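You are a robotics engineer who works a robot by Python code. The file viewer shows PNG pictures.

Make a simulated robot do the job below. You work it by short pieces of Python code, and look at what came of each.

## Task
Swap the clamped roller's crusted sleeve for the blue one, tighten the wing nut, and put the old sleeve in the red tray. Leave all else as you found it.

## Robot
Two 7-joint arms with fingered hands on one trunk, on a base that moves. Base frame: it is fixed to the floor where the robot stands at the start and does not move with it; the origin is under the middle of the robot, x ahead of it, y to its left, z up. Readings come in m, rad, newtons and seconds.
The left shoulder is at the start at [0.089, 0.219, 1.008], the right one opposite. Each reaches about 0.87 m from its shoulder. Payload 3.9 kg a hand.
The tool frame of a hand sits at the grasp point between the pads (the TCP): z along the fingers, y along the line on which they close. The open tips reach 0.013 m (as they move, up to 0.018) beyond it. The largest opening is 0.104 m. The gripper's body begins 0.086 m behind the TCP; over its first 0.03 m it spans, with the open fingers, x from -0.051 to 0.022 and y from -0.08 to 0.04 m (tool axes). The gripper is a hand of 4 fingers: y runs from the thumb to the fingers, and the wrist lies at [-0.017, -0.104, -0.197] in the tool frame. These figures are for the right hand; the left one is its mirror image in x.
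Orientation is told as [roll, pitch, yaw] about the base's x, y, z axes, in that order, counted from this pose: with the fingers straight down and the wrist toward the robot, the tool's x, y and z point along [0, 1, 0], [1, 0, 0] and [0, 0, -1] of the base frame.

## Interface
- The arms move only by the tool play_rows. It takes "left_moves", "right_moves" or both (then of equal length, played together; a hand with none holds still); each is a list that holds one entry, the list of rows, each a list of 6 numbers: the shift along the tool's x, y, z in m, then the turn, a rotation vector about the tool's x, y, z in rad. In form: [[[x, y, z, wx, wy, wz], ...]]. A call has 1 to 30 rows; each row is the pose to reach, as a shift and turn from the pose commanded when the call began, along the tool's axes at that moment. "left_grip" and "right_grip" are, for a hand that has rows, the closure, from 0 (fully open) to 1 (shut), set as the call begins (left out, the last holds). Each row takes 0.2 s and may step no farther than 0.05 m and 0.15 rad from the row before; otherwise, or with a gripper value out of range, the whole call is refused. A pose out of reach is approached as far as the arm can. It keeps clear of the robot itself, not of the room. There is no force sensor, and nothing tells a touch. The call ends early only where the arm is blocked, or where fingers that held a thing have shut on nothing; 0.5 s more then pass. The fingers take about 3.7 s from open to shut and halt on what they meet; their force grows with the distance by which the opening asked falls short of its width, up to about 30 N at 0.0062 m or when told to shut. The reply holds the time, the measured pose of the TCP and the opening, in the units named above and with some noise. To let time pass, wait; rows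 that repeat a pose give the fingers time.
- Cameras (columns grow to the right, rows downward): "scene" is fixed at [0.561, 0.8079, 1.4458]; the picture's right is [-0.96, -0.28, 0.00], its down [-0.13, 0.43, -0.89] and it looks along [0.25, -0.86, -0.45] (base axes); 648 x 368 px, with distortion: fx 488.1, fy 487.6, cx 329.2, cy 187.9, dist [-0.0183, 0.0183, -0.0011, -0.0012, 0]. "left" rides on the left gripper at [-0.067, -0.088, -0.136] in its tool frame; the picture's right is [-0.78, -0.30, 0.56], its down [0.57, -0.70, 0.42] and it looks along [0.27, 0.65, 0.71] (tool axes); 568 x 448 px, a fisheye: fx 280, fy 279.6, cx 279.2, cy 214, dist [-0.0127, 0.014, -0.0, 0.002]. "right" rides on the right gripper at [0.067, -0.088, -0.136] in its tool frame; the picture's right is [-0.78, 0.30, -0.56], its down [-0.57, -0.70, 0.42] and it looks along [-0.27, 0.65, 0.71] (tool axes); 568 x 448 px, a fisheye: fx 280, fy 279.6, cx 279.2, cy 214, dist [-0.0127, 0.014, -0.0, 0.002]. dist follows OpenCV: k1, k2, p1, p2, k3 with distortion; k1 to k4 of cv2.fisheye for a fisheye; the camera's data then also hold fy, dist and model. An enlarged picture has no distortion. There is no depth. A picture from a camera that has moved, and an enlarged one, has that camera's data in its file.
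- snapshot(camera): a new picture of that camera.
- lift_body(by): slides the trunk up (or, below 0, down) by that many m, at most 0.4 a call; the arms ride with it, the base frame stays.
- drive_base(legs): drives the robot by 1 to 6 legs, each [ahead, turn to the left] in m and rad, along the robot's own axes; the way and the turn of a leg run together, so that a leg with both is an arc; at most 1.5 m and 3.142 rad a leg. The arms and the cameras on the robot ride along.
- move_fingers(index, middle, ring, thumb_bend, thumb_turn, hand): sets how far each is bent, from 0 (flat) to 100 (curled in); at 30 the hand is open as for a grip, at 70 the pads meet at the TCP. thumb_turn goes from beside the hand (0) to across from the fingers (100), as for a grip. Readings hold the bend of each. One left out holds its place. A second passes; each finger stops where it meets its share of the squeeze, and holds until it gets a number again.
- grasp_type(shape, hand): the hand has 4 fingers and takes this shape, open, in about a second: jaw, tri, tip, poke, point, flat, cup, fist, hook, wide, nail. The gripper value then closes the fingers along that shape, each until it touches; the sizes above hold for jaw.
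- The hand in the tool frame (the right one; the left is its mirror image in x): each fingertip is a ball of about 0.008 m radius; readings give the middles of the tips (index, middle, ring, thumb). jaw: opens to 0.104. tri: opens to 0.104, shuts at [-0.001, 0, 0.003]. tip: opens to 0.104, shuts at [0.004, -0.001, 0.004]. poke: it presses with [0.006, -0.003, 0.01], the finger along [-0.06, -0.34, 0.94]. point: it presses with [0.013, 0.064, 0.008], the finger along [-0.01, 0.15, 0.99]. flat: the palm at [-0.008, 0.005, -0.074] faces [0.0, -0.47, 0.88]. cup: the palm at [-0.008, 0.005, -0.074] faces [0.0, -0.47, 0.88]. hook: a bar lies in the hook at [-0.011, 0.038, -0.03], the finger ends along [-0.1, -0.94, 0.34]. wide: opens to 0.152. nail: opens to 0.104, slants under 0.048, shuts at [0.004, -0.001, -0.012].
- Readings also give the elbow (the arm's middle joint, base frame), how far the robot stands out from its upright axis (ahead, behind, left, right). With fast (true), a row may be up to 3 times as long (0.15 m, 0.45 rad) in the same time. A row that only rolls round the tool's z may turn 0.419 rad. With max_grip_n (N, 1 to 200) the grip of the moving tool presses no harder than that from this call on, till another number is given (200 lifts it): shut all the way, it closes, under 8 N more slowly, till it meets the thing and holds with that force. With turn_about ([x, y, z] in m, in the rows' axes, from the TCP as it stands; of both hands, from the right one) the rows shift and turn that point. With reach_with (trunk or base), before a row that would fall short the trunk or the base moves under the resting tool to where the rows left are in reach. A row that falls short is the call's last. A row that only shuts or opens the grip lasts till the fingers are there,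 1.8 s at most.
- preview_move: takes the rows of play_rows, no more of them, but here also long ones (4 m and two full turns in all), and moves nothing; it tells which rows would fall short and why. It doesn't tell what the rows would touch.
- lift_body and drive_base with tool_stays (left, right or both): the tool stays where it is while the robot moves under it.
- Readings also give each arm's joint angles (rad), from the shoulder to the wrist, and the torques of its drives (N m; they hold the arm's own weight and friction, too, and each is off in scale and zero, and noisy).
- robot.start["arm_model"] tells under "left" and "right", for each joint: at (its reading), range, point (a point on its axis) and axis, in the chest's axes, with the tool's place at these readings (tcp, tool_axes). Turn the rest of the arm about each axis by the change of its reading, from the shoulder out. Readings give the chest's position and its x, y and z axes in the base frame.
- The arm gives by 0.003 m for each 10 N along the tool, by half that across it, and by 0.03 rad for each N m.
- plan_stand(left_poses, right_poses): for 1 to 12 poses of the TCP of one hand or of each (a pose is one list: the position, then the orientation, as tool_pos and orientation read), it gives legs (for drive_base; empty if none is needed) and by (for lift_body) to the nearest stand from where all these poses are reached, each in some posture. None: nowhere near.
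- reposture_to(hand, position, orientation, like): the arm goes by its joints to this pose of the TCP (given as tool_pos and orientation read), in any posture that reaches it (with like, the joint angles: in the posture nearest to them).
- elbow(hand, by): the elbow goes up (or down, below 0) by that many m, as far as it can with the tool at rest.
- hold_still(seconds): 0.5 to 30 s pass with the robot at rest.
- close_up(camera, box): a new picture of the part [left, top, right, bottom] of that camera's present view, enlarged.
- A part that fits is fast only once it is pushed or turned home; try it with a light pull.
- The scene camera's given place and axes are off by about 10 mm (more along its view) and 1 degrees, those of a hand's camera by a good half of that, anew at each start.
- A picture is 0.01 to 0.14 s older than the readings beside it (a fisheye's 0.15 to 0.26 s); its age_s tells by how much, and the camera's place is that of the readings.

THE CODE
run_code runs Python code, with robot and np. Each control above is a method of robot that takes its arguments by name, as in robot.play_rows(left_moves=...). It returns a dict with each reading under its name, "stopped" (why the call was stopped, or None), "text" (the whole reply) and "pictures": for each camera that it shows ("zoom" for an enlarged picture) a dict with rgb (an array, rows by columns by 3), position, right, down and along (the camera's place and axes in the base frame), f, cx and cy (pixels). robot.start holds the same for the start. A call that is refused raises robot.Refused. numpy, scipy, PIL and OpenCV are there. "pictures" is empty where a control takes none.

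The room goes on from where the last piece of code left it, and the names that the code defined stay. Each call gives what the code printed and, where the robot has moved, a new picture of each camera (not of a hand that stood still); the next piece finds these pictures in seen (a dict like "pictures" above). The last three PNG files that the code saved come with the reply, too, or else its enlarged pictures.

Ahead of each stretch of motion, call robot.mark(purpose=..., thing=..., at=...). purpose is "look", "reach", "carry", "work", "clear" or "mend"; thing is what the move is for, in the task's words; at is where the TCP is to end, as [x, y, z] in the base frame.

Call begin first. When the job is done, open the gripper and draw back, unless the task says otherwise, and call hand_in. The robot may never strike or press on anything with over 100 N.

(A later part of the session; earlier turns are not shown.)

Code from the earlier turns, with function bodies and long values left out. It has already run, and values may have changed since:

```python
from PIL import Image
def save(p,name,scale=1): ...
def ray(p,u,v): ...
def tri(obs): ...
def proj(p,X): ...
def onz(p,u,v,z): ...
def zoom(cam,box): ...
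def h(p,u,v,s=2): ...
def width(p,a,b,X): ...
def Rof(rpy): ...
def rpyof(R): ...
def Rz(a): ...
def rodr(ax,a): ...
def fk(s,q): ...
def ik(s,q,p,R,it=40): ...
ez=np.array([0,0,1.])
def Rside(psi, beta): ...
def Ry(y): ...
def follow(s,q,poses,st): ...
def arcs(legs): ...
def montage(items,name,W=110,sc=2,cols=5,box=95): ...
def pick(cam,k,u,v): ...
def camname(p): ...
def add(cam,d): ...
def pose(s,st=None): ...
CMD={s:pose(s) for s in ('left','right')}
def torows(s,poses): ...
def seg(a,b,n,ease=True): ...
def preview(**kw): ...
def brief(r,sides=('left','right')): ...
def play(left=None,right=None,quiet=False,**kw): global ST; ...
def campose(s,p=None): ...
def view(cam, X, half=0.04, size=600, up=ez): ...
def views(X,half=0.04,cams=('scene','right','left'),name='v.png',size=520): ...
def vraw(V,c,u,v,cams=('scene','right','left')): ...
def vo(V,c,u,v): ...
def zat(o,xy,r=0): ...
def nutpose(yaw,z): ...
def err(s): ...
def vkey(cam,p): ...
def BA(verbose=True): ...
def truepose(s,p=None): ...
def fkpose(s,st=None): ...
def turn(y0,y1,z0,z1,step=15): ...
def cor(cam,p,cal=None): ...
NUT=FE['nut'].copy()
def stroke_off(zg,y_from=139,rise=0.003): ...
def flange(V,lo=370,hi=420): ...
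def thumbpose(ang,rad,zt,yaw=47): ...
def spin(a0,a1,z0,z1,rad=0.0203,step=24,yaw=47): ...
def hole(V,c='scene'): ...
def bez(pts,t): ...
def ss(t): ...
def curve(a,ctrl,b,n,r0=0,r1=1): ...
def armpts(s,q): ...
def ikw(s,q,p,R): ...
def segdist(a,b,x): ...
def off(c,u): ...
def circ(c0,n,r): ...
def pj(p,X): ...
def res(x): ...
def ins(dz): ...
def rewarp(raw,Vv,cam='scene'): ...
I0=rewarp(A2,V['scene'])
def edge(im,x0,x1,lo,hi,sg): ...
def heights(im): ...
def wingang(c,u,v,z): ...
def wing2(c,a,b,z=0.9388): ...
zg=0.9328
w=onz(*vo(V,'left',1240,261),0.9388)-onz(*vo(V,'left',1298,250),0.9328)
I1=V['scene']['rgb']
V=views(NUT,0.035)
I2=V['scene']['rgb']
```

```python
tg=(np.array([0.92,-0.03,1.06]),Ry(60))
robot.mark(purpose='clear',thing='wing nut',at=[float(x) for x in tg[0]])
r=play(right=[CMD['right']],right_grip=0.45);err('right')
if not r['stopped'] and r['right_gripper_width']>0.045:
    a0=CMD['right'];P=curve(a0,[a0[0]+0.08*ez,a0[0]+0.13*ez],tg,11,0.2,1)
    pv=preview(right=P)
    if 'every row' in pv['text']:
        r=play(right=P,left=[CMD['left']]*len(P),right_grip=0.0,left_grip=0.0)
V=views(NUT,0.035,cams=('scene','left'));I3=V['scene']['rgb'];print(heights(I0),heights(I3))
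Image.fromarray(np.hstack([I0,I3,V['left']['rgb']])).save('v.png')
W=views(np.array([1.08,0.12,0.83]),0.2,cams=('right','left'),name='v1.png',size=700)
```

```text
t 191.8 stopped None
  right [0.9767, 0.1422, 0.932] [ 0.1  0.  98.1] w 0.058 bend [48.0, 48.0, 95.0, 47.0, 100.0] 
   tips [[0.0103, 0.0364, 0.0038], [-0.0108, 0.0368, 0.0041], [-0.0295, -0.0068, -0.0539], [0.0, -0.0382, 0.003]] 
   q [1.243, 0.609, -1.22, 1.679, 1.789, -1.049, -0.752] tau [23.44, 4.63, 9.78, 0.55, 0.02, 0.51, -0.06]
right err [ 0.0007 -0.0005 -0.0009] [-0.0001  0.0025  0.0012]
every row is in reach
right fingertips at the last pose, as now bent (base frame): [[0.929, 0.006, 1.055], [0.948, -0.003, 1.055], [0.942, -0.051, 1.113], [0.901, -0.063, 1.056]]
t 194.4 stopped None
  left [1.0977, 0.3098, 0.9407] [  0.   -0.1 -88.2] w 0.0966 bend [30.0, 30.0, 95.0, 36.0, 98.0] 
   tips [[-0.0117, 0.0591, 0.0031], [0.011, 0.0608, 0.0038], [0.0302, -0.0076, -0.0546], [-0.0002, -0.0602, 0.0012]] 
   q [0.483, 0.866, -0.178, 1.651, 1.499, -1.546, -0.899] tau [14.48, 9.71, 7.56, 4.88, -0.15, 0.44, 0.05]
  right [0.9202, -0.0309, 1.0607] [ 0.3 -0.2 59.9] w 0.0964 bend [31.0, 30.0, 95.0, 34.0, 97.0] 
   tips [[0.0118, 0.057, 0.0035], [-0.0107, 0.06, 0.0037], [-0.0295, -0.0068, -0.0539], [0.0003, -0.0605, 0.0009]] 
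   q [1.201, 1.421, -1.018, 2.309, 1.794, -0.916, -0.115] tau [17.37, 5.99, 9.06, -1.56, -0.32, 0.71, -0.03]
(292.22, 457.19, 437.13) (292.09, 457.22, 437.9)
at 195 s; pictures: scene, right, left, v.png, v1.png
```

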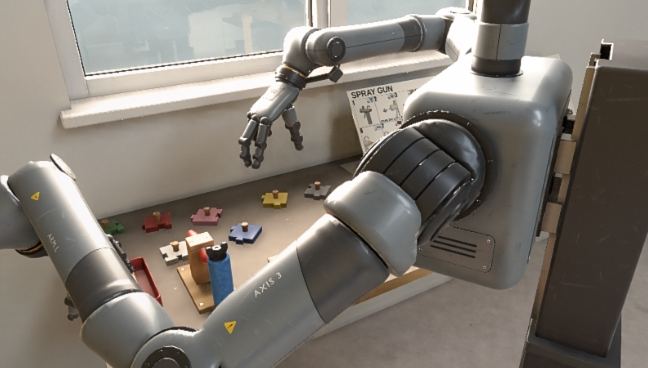

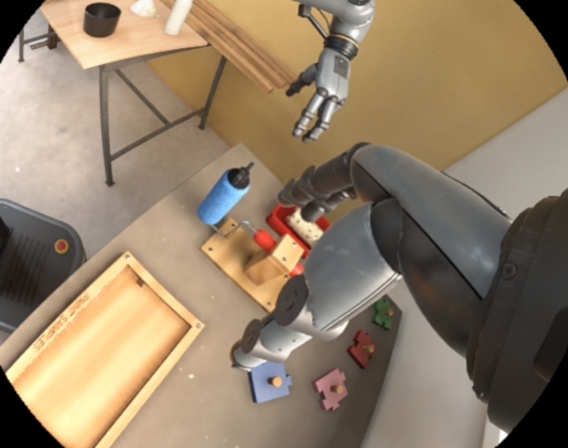

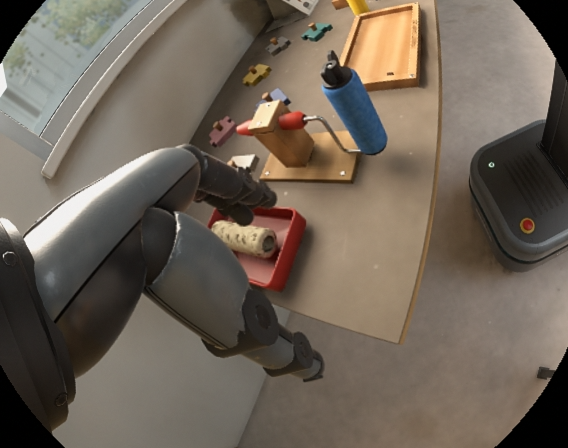

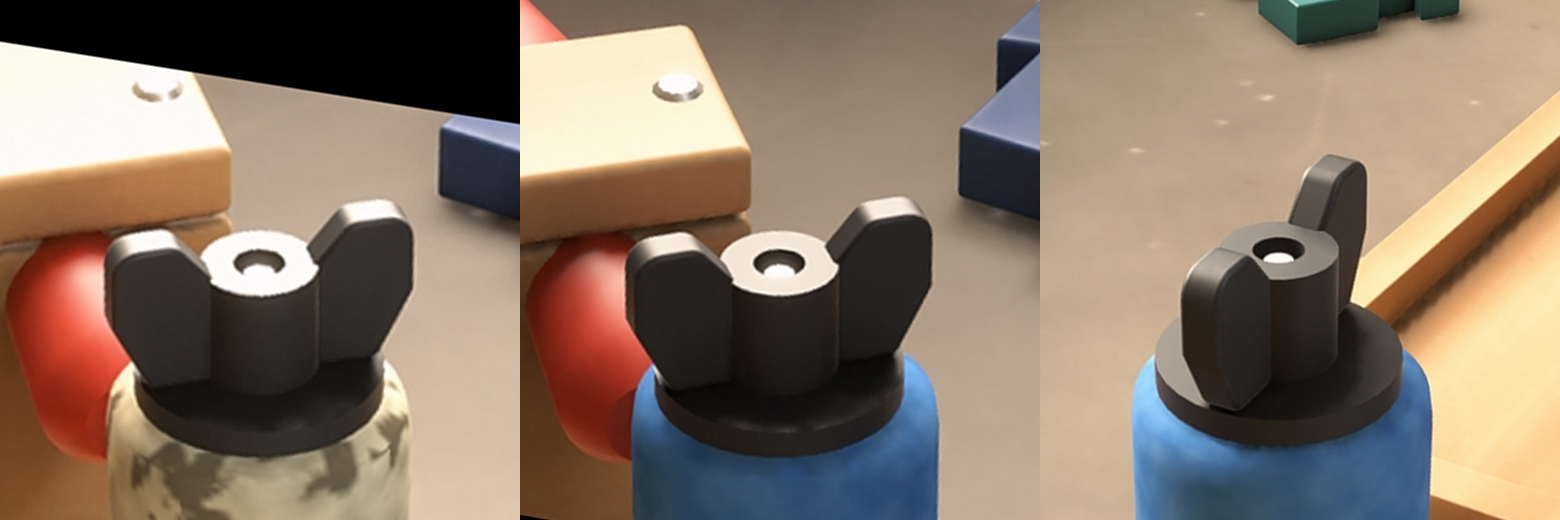

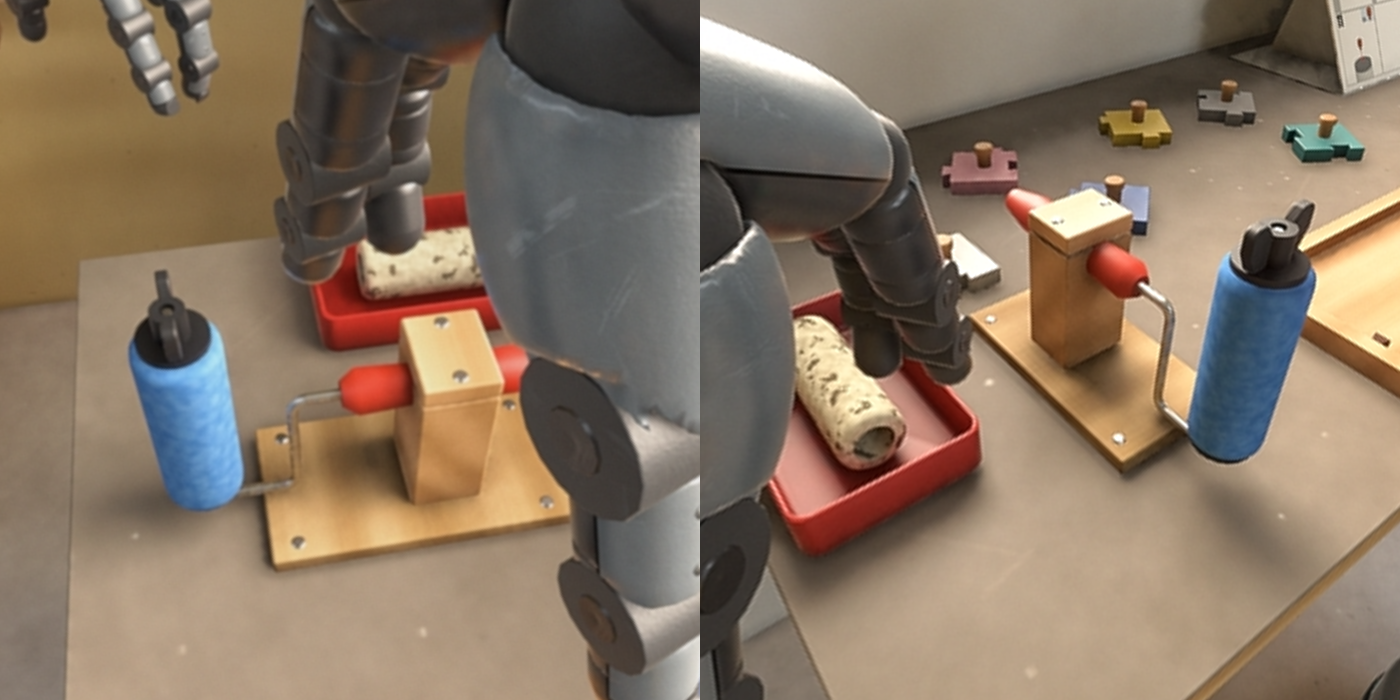

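Request:
hand_in()

```text
Handed in.
```

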